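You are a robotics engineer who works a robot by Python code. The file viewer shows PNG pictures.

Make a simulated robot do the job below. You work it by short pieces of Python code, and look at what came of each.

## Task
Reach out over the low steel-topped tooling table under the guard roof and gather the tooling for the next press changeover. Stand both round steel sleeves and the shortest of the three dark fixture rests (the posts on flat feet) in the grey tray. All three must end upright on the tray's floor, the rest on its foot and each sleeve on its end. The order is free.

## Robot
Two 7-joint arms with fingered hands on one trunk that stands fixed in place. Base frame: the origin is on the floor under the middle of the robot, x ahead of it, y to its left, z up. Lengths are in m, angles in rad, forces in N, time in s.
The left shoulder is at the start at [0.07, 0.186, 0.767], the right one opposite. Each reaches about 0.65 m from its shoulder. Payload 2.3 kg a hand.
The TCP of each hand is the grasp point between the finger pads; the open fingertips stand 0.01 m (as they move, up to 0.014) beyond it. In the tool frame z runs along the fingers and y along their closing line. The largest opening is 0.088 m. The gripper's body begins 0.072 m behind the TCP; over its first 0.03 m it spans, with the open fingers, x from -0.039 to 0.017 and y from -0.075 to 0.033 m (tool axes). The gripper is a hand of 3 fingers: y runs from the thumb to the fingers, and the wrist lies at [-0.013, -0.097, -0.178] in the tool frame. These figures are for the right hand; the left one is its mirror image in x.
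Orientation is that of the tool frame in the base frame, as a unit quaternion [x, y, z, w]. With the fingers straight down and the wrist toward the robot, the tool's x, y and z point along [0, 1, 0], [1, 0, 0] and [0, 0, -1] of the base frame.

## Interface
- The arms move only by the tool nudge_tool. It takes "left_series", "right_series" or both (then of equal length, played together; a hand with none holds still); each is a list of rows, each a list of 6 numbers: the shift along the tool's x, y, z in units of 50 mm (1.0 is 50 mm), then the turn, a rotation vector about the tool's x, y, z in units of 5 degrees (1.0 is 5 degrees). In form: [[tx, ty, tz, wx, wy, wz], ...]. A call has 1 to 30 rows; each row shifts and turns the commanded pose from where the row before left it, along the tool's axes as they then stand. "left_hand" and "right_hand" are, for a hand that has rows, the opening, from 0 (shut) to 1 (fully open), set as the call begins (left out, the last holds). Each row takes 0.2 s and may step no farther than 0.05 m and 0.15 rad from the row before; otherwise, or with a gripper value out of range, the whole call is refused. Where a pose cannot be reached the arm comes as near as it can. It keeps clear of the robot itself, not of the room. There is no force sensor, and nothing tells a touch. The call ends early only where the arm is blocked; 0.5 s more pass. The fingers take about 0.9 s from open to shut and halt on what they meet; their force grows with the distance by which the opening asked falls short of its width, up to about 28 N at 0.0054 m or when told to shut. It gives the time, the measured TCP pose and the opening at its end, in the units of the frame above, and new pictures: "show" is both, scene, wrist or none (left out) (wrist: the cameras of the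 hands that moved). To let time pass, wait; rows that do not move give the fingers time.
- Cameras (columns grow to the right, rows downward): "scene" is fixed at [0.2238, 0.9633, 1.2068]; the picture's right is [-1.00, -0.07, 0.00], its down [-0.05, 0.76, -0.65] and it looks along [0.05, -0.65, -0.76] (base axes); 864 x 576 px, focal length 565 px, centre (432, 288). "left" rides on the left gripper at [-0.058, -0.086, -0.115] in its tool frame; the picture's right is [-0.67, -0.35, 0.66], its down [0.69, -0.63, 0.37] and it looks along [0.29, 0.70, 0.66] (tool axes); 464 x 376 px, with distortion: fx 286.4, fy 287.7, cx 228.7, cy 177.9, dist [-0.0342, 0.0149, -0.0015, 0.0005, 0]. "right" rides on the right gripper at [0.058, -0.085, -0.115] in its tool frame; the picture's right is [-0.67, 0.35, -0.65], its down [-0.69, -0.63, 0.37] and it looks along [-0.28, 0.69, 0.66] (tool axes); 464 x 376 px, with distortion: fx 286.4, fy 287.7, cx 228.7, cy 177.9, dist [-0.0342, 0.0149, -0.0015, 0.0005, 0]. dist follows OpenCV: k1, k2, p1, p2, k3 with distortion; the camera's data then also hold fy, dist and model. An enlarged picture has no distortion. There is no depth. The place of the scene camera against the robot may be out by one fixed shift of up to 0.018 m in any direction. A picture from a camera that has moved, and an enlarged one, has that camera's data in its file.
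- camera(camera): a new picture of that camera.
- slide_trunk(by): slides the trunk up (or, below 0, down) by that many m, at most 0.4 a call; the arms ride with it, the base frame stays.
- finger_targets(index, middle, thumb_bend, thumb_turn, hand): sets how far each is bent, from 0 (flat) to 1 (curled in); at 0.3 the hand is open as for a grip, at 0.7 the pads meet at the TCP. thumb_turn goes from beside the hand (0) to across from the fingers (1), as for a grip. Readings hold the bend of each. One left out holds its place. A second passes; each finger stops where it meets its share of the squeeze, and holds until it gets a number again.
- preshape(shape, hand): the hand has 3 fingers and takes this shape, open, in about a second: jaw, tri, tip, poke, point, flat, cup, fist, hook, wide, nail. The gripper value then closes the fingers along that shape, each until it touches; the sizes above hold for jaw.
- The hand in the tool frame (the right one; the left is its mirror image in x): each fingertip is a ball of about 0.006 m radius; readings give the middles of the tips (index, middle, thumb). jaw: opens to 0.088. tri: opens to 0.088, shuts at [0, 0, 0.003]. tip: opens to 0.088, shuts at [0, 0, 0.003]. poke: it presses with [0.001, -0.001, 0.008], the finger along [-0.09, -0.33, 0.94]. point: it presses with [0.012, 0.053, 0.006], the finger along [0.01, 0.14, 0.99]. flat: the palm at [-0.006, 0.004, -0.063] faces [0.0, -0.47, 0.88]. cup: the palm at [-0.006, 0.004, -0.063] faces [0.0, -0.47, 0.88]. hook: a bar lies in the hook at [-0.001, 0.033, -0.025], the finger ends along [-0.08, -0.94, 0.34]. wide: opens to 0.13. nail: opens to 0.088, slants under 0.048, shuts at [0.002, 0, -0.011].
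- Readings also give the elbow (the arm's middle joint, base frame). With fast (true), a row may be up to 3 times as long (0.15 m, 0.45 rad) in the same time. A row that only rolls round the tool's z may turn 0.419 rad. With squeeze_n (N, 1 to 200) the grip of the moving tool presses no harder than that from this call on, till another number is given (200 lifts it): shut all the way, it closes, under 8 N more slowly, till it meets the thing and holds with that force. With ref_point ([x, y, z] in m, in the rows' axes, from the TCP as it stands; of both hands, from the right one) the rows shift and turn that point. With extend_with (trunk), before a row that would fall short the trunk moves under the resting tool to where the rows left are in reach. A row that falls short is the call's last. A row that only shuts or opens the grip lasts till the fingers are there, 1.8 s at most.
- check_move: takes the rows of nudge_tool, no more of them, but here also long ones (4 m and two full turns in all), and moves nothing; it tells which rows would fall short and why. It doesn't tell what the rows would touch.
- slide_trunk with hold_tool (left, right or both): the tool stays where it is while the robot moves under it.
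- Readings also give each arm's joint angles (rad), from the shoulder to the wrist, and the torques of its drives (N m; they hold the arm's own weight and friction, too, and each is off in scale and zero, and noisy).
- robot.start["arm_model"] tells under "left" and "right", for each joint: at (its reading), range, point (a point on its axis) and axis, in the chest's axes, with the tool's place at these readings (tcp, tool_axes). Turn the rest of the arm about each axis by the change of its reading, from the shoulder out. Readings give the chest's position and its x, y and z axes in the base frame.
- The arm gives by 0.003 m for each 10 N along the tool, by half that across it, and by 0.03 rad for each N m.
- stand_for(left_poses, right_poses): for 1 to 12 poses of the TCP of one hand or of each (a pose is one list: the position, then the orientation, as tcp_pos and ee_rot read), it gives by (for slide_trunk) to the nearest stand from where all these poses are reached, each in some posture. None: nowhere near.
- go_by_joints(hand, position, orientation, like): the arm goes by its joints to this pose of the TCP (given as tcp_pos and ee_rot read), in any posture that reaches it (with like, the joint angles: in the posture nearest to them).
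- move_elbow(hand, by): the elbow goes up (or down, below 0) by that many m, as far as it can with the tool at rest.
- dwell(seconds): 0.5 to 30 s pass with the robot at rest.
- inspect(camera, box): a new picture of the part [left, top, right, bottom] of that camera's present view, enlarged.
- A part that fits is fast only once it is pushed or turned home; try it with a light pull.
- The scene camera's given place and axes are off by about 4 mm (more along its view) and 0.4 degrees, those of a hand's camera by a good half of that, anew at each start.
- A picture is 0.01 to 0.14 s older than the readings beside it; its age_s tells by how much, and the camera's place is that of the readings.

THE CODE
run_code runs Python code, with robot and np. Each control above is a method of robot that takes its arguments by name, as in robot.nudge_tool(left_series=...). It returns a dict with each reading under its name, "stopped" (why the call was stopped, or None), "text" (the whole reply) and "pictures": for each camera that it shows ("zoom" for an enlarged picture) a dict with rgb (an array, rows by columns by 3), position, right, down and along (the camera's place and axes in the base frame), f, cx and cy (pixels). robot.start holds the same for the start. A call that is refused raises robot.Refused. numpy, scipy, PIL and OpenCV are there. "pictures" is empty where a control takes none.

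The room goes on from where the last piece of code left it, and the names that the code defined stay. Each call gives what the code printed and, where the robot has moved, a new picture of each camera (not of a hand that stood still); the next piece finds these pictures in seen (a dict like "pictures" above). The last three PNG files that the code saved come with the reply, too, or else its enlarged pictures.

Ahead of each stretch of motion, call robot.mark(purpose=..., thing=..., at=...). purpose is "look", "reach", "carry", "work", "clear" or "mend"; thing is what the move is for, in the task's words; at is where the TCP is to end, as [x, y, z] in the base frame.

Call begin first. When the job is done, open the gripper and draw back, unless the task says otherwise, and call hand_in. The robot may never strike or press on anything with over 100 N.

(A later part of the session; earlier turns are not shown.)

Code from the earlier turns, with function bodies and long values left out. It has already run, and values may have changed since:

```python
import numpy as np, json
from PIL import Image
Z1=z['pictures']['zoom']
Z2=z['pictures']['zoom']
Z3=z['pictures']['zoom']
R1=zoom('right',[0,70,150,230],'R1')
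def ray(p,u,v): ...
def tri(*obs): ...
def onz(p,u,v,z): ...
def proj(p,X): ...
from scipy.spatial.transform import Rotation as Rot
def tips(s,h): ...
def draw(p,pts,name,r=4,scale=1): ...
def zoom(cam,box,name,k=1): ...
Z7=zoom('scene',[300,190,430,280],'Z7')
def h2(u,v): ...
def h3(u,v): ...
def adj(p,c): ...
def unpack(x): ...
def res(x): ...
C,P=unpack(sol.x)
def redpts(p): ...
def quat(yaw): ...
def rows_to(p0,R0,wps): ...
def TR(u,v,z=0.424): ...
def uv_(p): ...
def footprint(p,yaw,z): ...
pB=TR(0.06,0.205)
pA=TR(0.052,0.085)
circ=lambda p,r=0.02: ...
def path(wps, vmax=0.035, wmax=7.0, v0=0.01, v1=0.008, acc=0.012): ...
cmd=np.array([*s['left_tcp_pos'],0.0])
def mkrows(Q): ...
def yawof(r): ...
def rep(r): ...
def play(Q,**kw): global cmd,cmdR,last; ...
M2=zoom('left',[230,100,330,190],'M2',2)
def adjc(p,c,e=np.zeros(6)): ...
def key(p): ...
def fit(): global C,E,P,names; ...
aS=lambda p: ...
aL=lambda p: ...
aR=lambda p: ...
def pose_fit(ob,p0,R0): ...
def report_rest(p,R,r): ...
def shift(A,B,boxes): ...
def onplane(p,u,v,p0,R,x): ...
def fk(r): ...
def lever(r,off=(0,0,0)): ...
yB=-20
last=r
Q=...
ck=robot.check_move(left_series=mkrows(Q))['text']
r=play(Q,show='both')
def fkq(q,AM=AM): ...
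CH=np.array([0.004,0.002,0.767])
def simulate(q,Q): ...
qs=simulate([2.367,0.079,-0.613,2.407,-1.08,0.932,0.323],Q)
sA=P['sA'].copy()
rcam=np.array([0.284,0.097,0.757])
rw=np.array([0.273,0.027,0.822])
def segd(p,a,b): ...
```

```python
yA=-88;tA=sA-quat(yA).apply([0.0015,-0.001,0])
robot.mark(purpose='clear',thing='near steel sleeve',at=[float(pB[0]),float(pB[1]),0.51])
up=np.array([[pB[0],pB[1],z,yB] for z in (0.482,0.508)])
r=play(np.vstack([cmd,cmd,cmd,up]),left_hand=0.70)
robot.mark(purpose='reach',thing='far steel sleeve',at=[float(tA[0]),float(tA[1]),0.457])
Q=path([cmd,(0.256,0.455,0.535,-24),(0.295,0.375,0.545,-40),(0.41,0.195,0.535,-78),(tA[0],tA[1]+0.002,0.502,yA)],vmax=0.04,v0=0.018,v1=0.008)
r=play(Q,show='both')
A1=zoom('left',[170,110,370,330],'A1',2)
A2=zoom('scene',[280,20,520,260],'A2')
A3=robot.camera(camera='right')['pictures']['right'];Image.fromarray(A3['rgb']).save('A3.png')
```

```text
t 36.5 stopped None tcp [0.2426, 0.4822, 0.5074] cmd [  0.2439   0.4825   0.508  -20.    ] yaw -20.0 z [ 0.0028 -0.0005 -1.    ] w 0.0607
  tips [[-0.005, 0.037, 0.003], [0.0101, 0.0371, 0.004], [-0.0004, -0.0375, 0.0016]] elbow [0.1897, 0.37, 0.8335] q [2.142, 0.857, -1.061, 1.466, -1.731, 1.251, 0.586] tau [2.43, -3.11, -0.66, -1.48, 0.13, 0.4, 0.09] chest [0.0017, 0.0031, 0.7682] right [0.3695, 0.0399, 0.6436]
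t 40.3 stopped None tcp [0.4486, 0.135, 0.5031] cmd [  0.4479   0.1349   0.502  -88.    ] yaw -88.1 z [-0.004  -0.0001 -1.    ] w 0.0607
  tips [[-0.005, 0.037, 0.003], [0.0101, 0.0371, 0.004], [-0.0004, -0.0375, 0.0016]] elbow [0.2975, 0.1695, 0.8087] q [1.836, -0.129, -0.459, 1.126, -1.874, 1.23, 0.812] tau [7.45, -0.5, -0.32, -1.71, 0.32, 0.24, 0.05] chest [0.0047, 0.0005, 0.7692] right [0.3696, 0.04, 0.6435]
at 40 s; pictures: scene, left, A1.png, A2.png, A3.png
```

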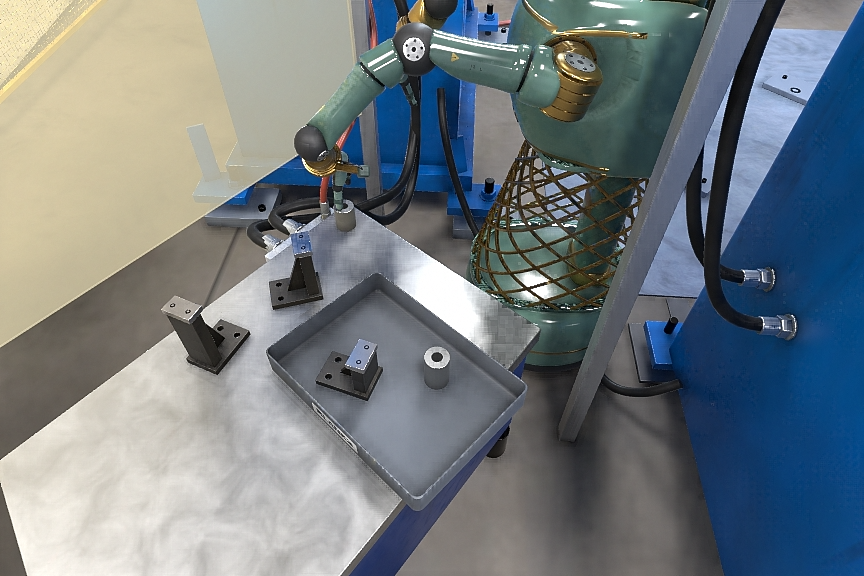

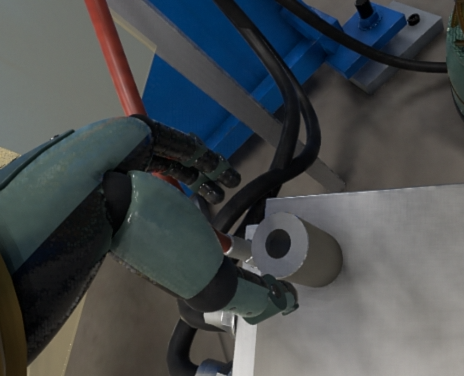

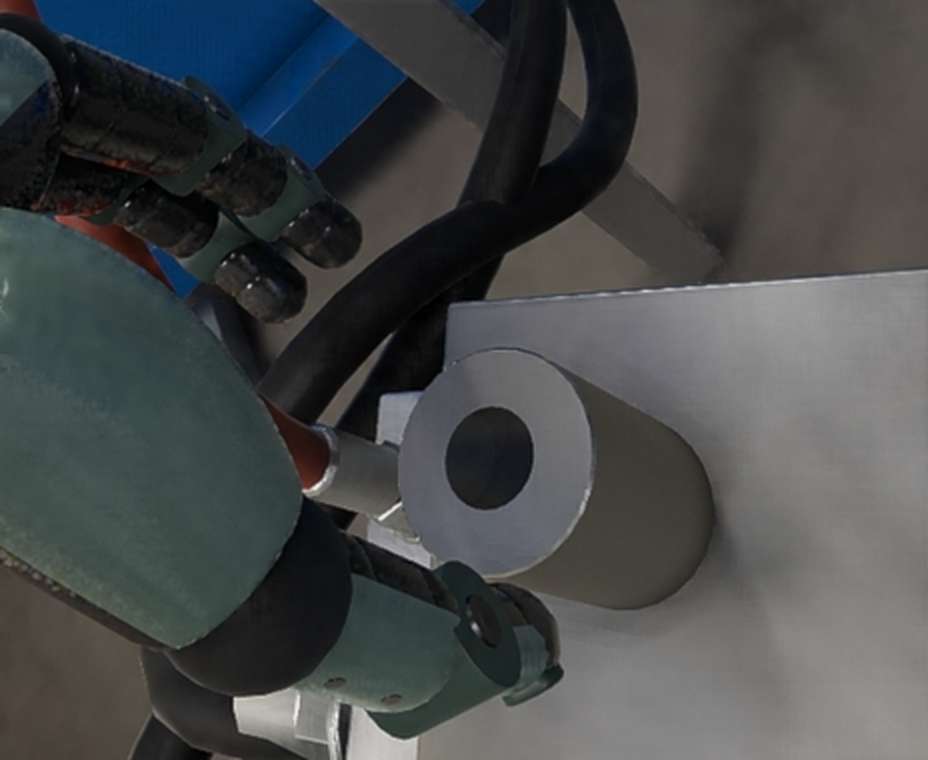

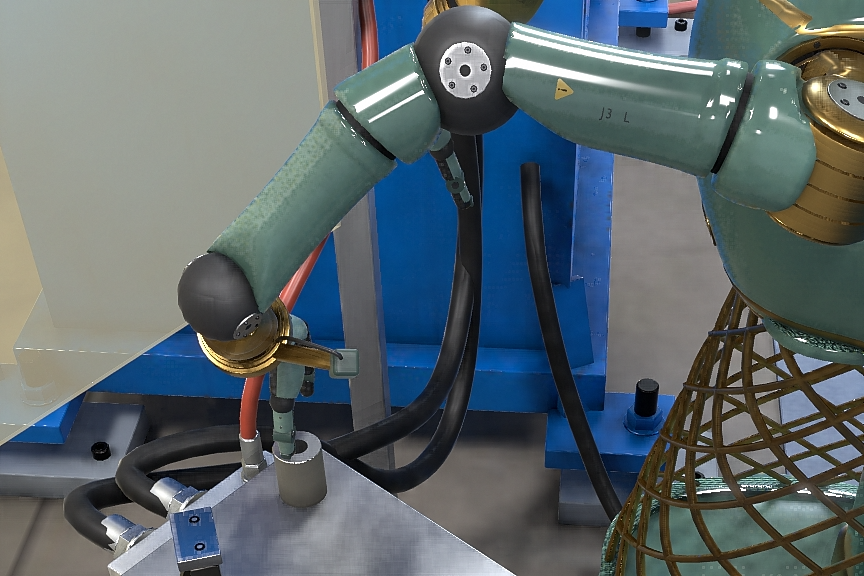

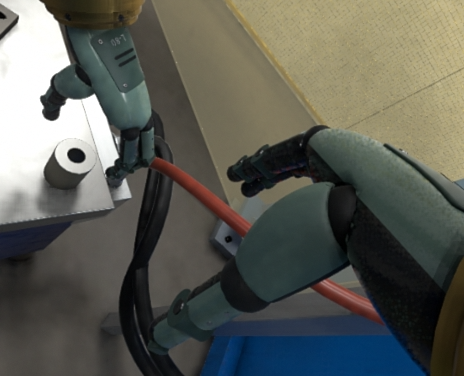

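```python
e=onz(aL(A1),*h2(489,458),sA[2]);print(e,sA,tri((aL(A1),*h2(489,458)),(aL(M2),*h2(358,360)),(aS(Z7),296,103),(aR(R1),222.5,203)))
Rt=Rot.from_quat(last['left_ee_rot']);d=Rt.inv().apply(e-np.array(last['left_tcp_pos']));print('in tool',d)
tA2=cmd[:3]+Rt.apply([d[0]-0.0015,d[1]+0.0005,0]);print(tA2)
assert np.linalg.norm(tA2[:2]-cmd[:2])<0.005
r=play(path([cmd,(tA2[0],tA2[1],0.457,yA)],vmax=0.02,v0=0.012,v1=0.006))
assert r['stopped'] is None and abs(r['left_tcp_pos'][2]-0.457)<0.004
r=robot.nudge_tool(left_series=[[0]*6],left_hand=0.0,squeeze_n=20,show='both');last=r;gripA=r;rep(r);print(r['left_bend'])
A4=zoom('left',[170,130,370,340],'A4',2)
A5=zoom('right',[10,70,200,230],'A5',2)
```

```text
[0.4504 0.1338 0.4719] [0.4494 0.1339 0.4719] (array([0.4499, 0.1338, 0.4717]), [0.0006, 0.0004, 0.0001, 0.0004])
in tool [0.0018 0.0012 0.0312]
[0.4483 0.1331 0.502 ]
t 41.4 stopped None tcp [0.4483, 0.1338, 0.4586] cmd [  0.4483   0.1331   0.457  -88.    ] yaw -88.1 z [-0.006  -0.0001 -1.    ] w 0.0607
  tips [[-0.005, 0.037, 0.003], [0.0101, 0.0371, 0.004], [-0.0004, -0.0375, 0.0016]] elbow [0.3008, 0.1732, 0.7706] q [1.676, -0.101, -0.445, 0.998, -1.845, 1.176, 0.798] tau [7.82, -0.1, -0.33, -1.3, 0.3, 0.23, 0.0] chest [0.0048, 0.0006, 0.7692] right [0.3696, 0.04, 0.6435]
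t 43.1 stopped None tcp [0.4482, 0.1341, 0.4586] cmd [  0.4483   0.1331   0.457  -88.    ] yaw -88.1 z [-0.004  -0.0001 -1.    ] w 0.0324
  tips [[-0.0049, 0.019, 0.003], [0.0098, 0.0198, 0.0031], [0.0005, -0.0263, 0.0018]] elbow [0.3008, 0.1732, 0.7706] q [1.676, -0.101, -0.445, 1.0, -1.845, 1.175, 0.798] tau [7.71, -0.18, -0.45, -1.46, 0.42, 0.2, 0.0] chest [0.0047, 0.0006, 0.7692] right [0.3696, 0.0402, 0.6435]
[0.58, 0.57, 0.54, 1.0]
at 43 s; pictures: scene, left, A4.png, A5.png
```

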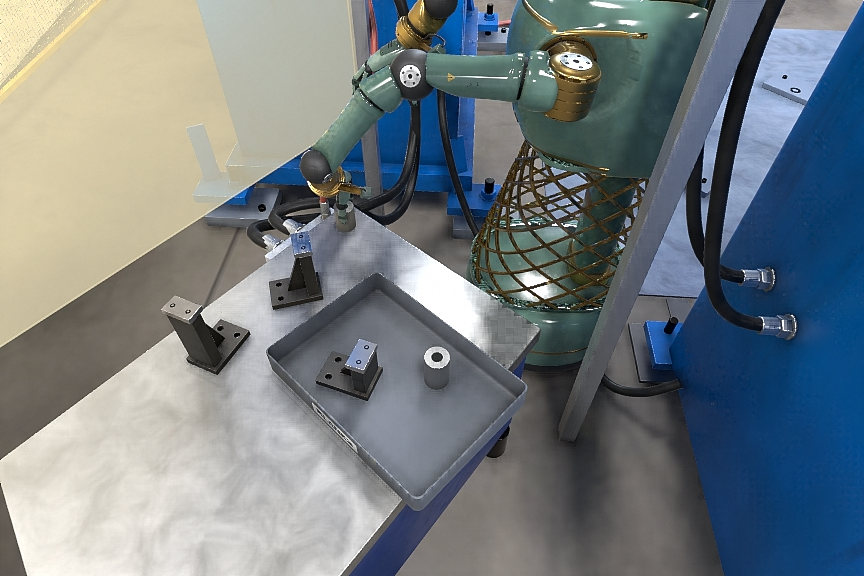

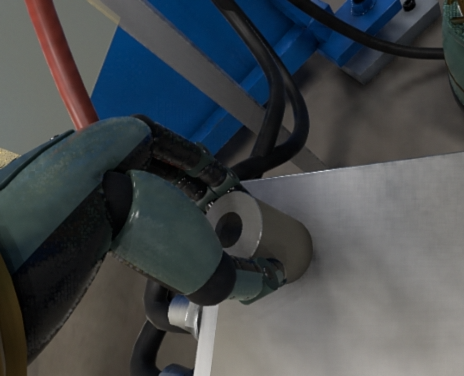

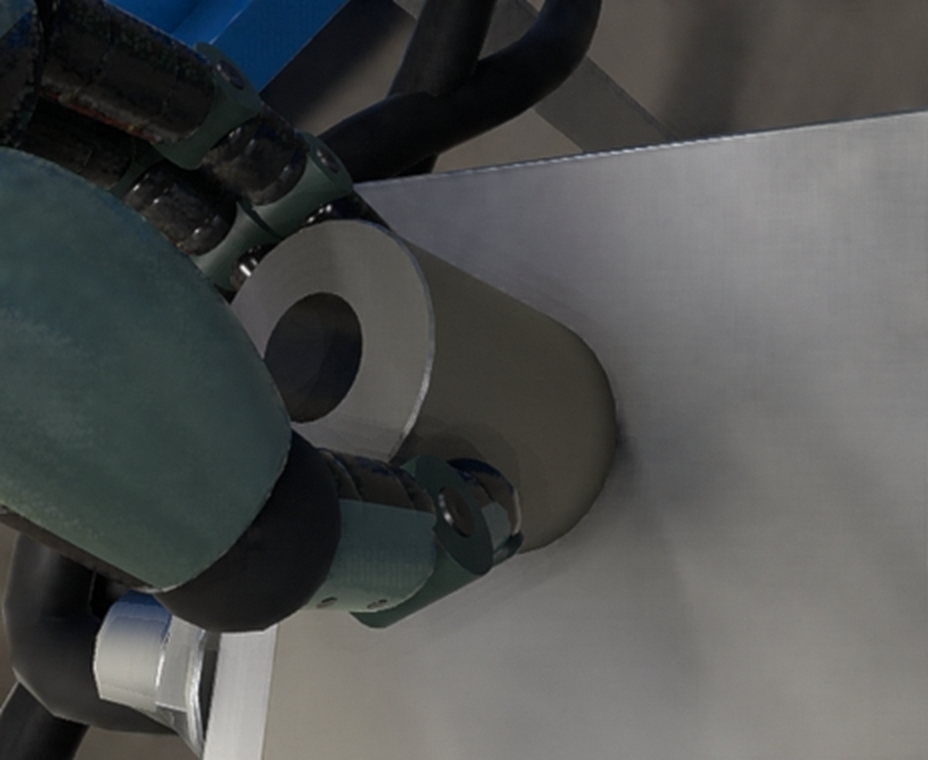

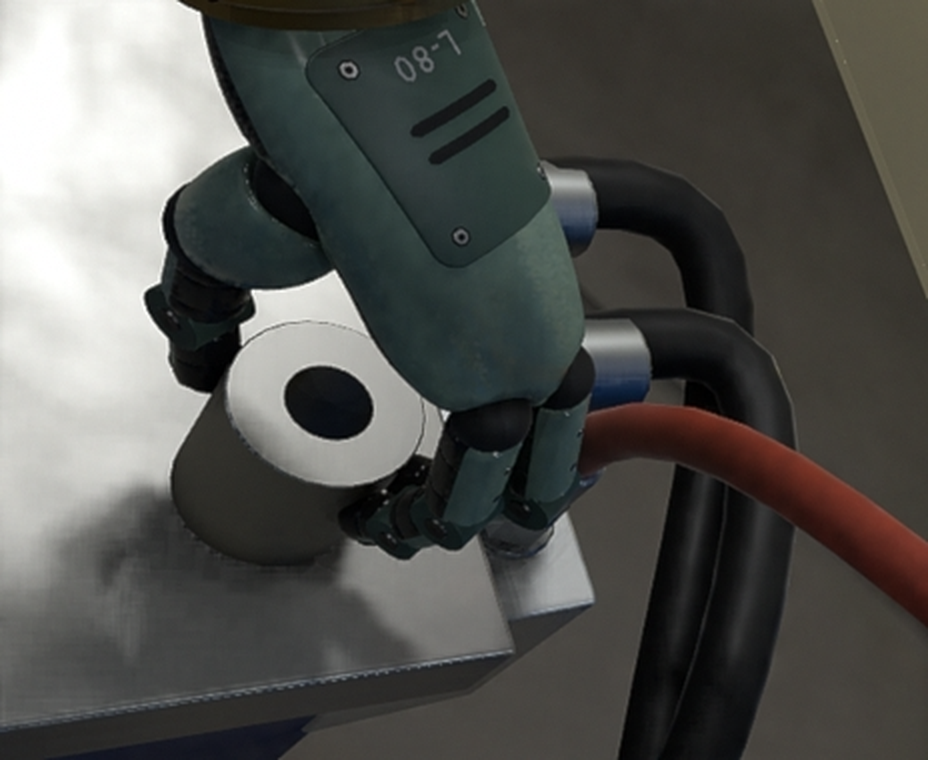

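```python
robot.mark(purpose='carry',thing='far steel sleeve',at=[float(pA[0]),float(pA[1]),0.462])
Q=path([cmd,(cmd[0]-0.001,cmd[1]+0.003,0.48,yA),(0.412,0.205,0.53,-77),(0.357,0.335,0.535,-52),(pA[0]+0.002,pA[1]-0.005,0.50,-41),(pA[0],pA[1],0.4605,-40)],vmax=0.03,wmax=6,v0=0.006,v1=0.003,acc=0.007)
print(np.c_[Q,[uv_(q) for q in Q]])
ck=robot.check_move(left_series=mkrows(Q))['text'];print(ck)
assert 'every row is in reach' in ck
r=play(Q,show='both');print(r['left_bend'],lever(r))
A6=zoom('left',[170,130,370,340],'A6',2)
A7=zoom('scene',[310,260,480,400],'A7')
```

```text
[[  0.4482   0.1334   0.4628 -88.      -0.0754  -0.1762]
 [  0.4477   0.1351   0.4752 -88.      -0.0745  -0.1747]
 [  0.4444   0.1423   0.4926 -87.3889  -0.071   -0.1675]
 [  0.4354   0.1594   0.5099 -84.7673  -0.0637  -0.1496]
 [  0.4235   0.182    0.5234 -80.9625  -0.0541  -0.1259]
 [  0.411    0.2071   0.5302 -76.6357  -0.043   -0.1002]
 [  0.3992   0.2335   0.532  -71.8311  -0.0305  -0.0742]
 [  0.3878   0.2601   0.5334 -66.6893  -0.0174  -0.0484]
 [  0.3768   0.2868   0.5343 -61.4009  -0.0041  -0.0227]
 [  0.3658   0.3136   0.5349 -56.1116   0.0094   0.003 ]
 [  0.3548   0.3404   0.5346 -50.9865   0.0227   0.0287]
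 [  0.3442   0.3659   0.5261 -46.2542   0.0354   0.0532]
 [  0.3351   0.3879   0.51   -42.1641   0.0464   0.0744]
 [  0.3316   0.3966   0.4893 -40.5043   0.0507   0.0826]
 [  0.3307   0.3986   0.473  -40.0963   0.0518   0.0845]
 [  0.3306   0.3991   0.4634 -40.0053   0.052    0.085 ]
 [  0.3305   0.3991   0.4605 -40.       0.052    0.085 ]]
every row is in reach
left fingertips at the last pose, as now bent (base frame): [[0.341, 0.382, 0.459], [0.352, 0.393, 0.459], [0.31, 0.415, 0.46]]
t 46.9 stopped None tcp [0.33, 0.3984, 0.4632] cmd [  0.3305   0.3991   0.4605 -40.    ] yaw -40.3 z [ 0.0036  0.0017 -1.    ] w 0.0274
  tips [[-0.0058, 0.0185, 0.0028], [0.0101, 0.0191, 0.0039], [-0.0003, -0.0252, 0.0017]] elbow [0.2445, 0.328, 0.8074] q [1.878, 0.62, -0.696, 1.428, -1.702, 1.159, 0.508] tau [4.65, -1.04, -0.89, -0.87, 0.07, 0.44, 0.07] chest [0.0037, 0.0025, 0.767] right [0.3695, 0.0399, 0.6437]
[0.59, 0.57, 0.55, 1.0] [ 0.2581 -0.0642 -0.0142 -0.0935  0.0398  0.0894  0.0074]
at 47 s; pictures: scene, left, A6.png, A7.png
```

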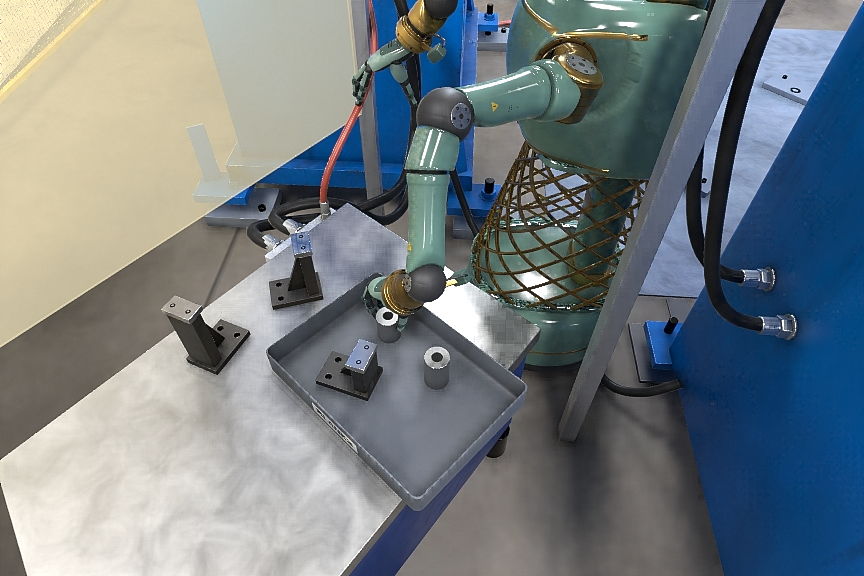

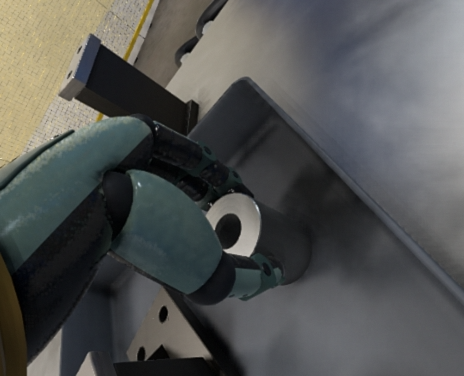

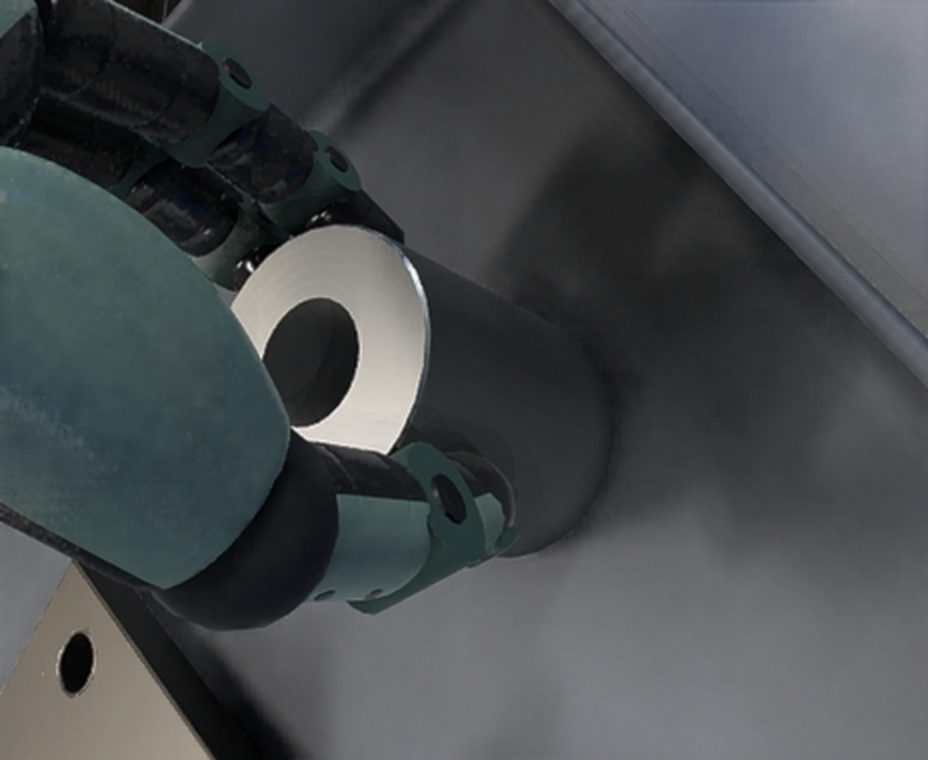

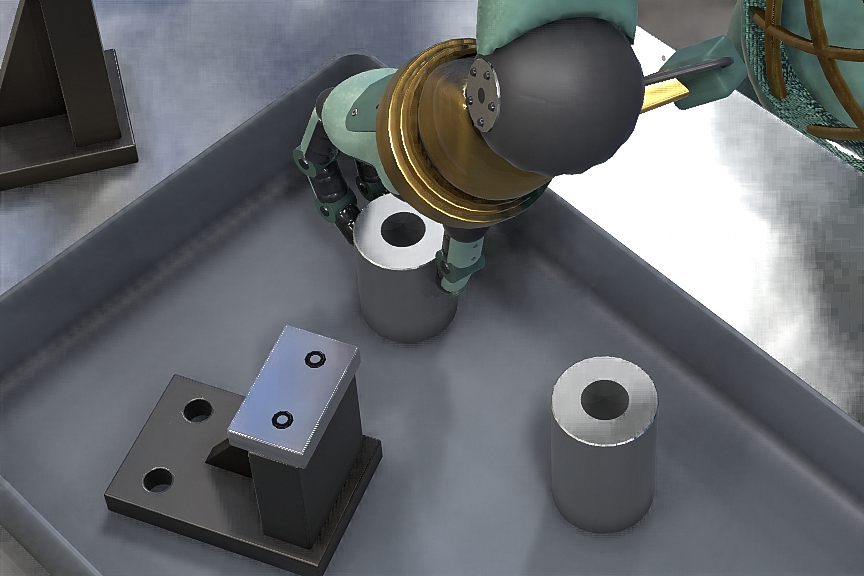

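```python
robot.mark(purpose='clear',thing='far steel sleeve',at=[0.32,0.375,0.62])
Q=path([cmd,(pA[0],pA[1],0.52,-40),(0.32,0.375,0.62,-35)],vmax=0.04,v0=0.012,v1=0.012)
r=play(np.vstack([cmd,cmd,cmd,Q]),left_hand=0.72,show='both')
F1=zoom('scene',[240,250,560,530],'F1')
F2=zoom('scene',[310,290,470,405],'F2')
Sf=r['pictures']['scene']
F3=robot.inspect(camera='scene',box=[250,180,430,320])['pictures']['zoom'];F4=robot.inspect(camera='scene',box=[140,260,320,400])['pictures']['zoom']
print('rest2',shift(Z1,F3,[(180,431),(281,279),(271,232)]),'rest3',shift(Z2,F4,[(392,281),(260,211),(196,186)]),'tray',shift(Z3,F1,[(165,210),(470,510),(690,285),(300,370)]),'hose',shift(Z1,F3,[(365,90),(367,40)]))
```

```text
t 50.1 stopped None tcp [0.3197, 0.3743, 0.6206] cmd [  0.32    0.375   0.62  -35.   ] yaw -34.8 z [ 0.0017  0.0054 -1.    ] w 0.0653
  tips [[-0.0049, 0.0372, 0.0046], [0.0093, 0.0385, 0.0039], [0.0, -0.0389, 0.0027]] elbow [0.2244, 0.2664, 0.9184] q [2.396, 0.257, -1.098, 1.813, -1.859, 1.319, 0.726] tau [4.31, -2.61, -1.09, -1.57, 0.24, 0.31, 0.02] chest [0.0038, 0.0026, 0.7682] right [0.3696, 0.04, 0.6435]
rest2 [(np.float64(0.06), np.float64(0.06)), (np.float64(0.06), np.float64(-0.06)), (np.float64(0.06), np.float64(-0.06))] rest3 [(np.float64(0.06), np.float64(-0.06)), (np.float64(0.06), np.float64(-0.06)), (np.float64(-0.06), np.float64(0.06))] tray [(np.float64(-0.19), np.float64(0.31)), (np.float64(-0.06), np.float64(0.19)), (np.float64(-0.19), np.float64(0.31)), (np.float64(-0.06), np.float64(0.44))] hose [(np.float64(-0.06), np.float64(-0.06)), (np.float64(0.06), np.float64(-0.06))]
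at 50 s; pictures: scene, left, F1.png, F2.png
```

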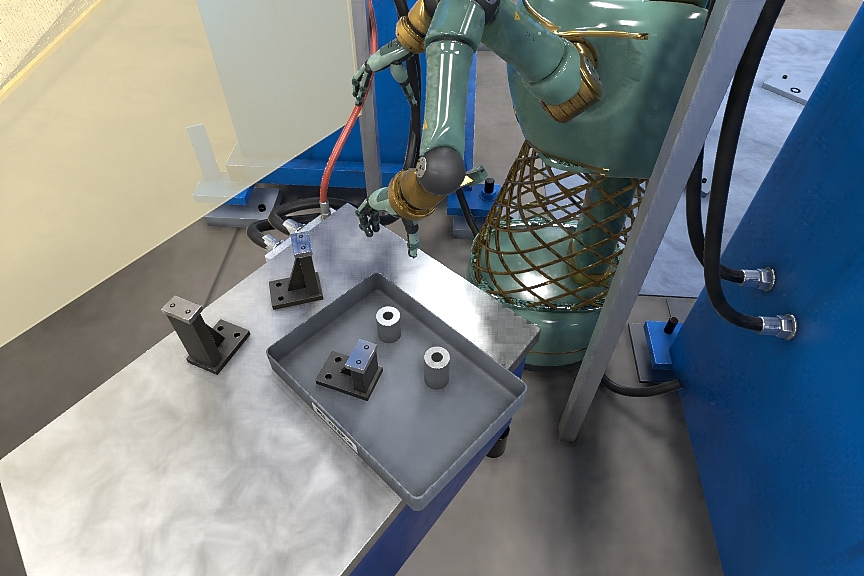

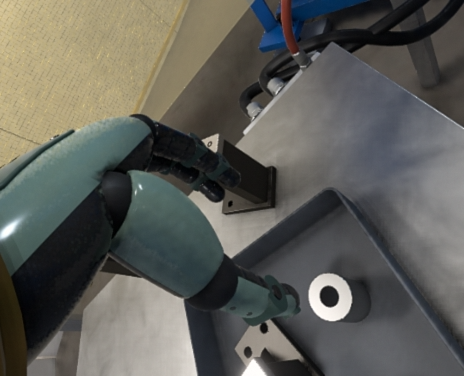

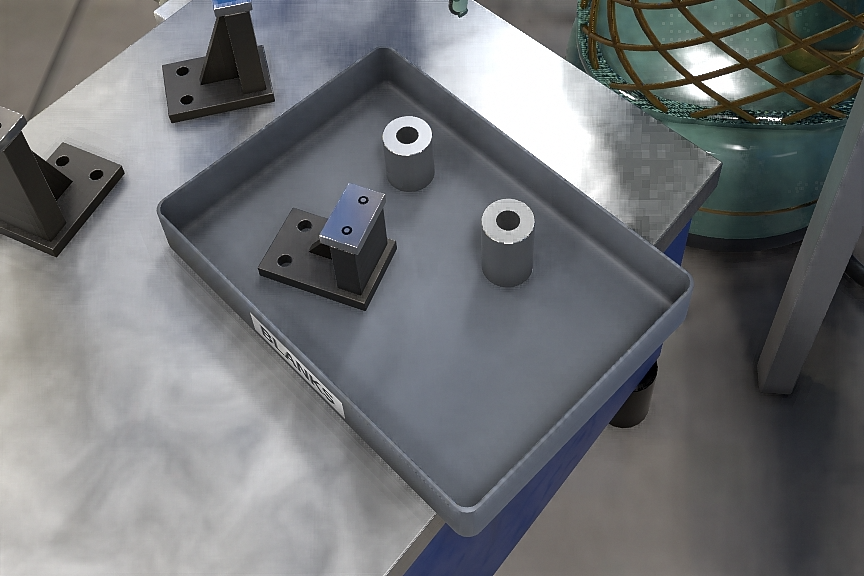

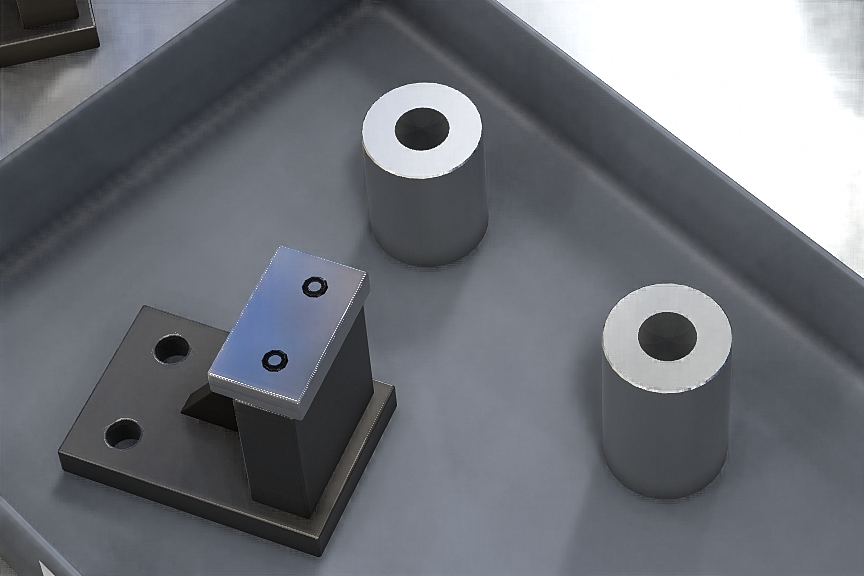

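Request:
hand_in()

```text
Handed in.
```

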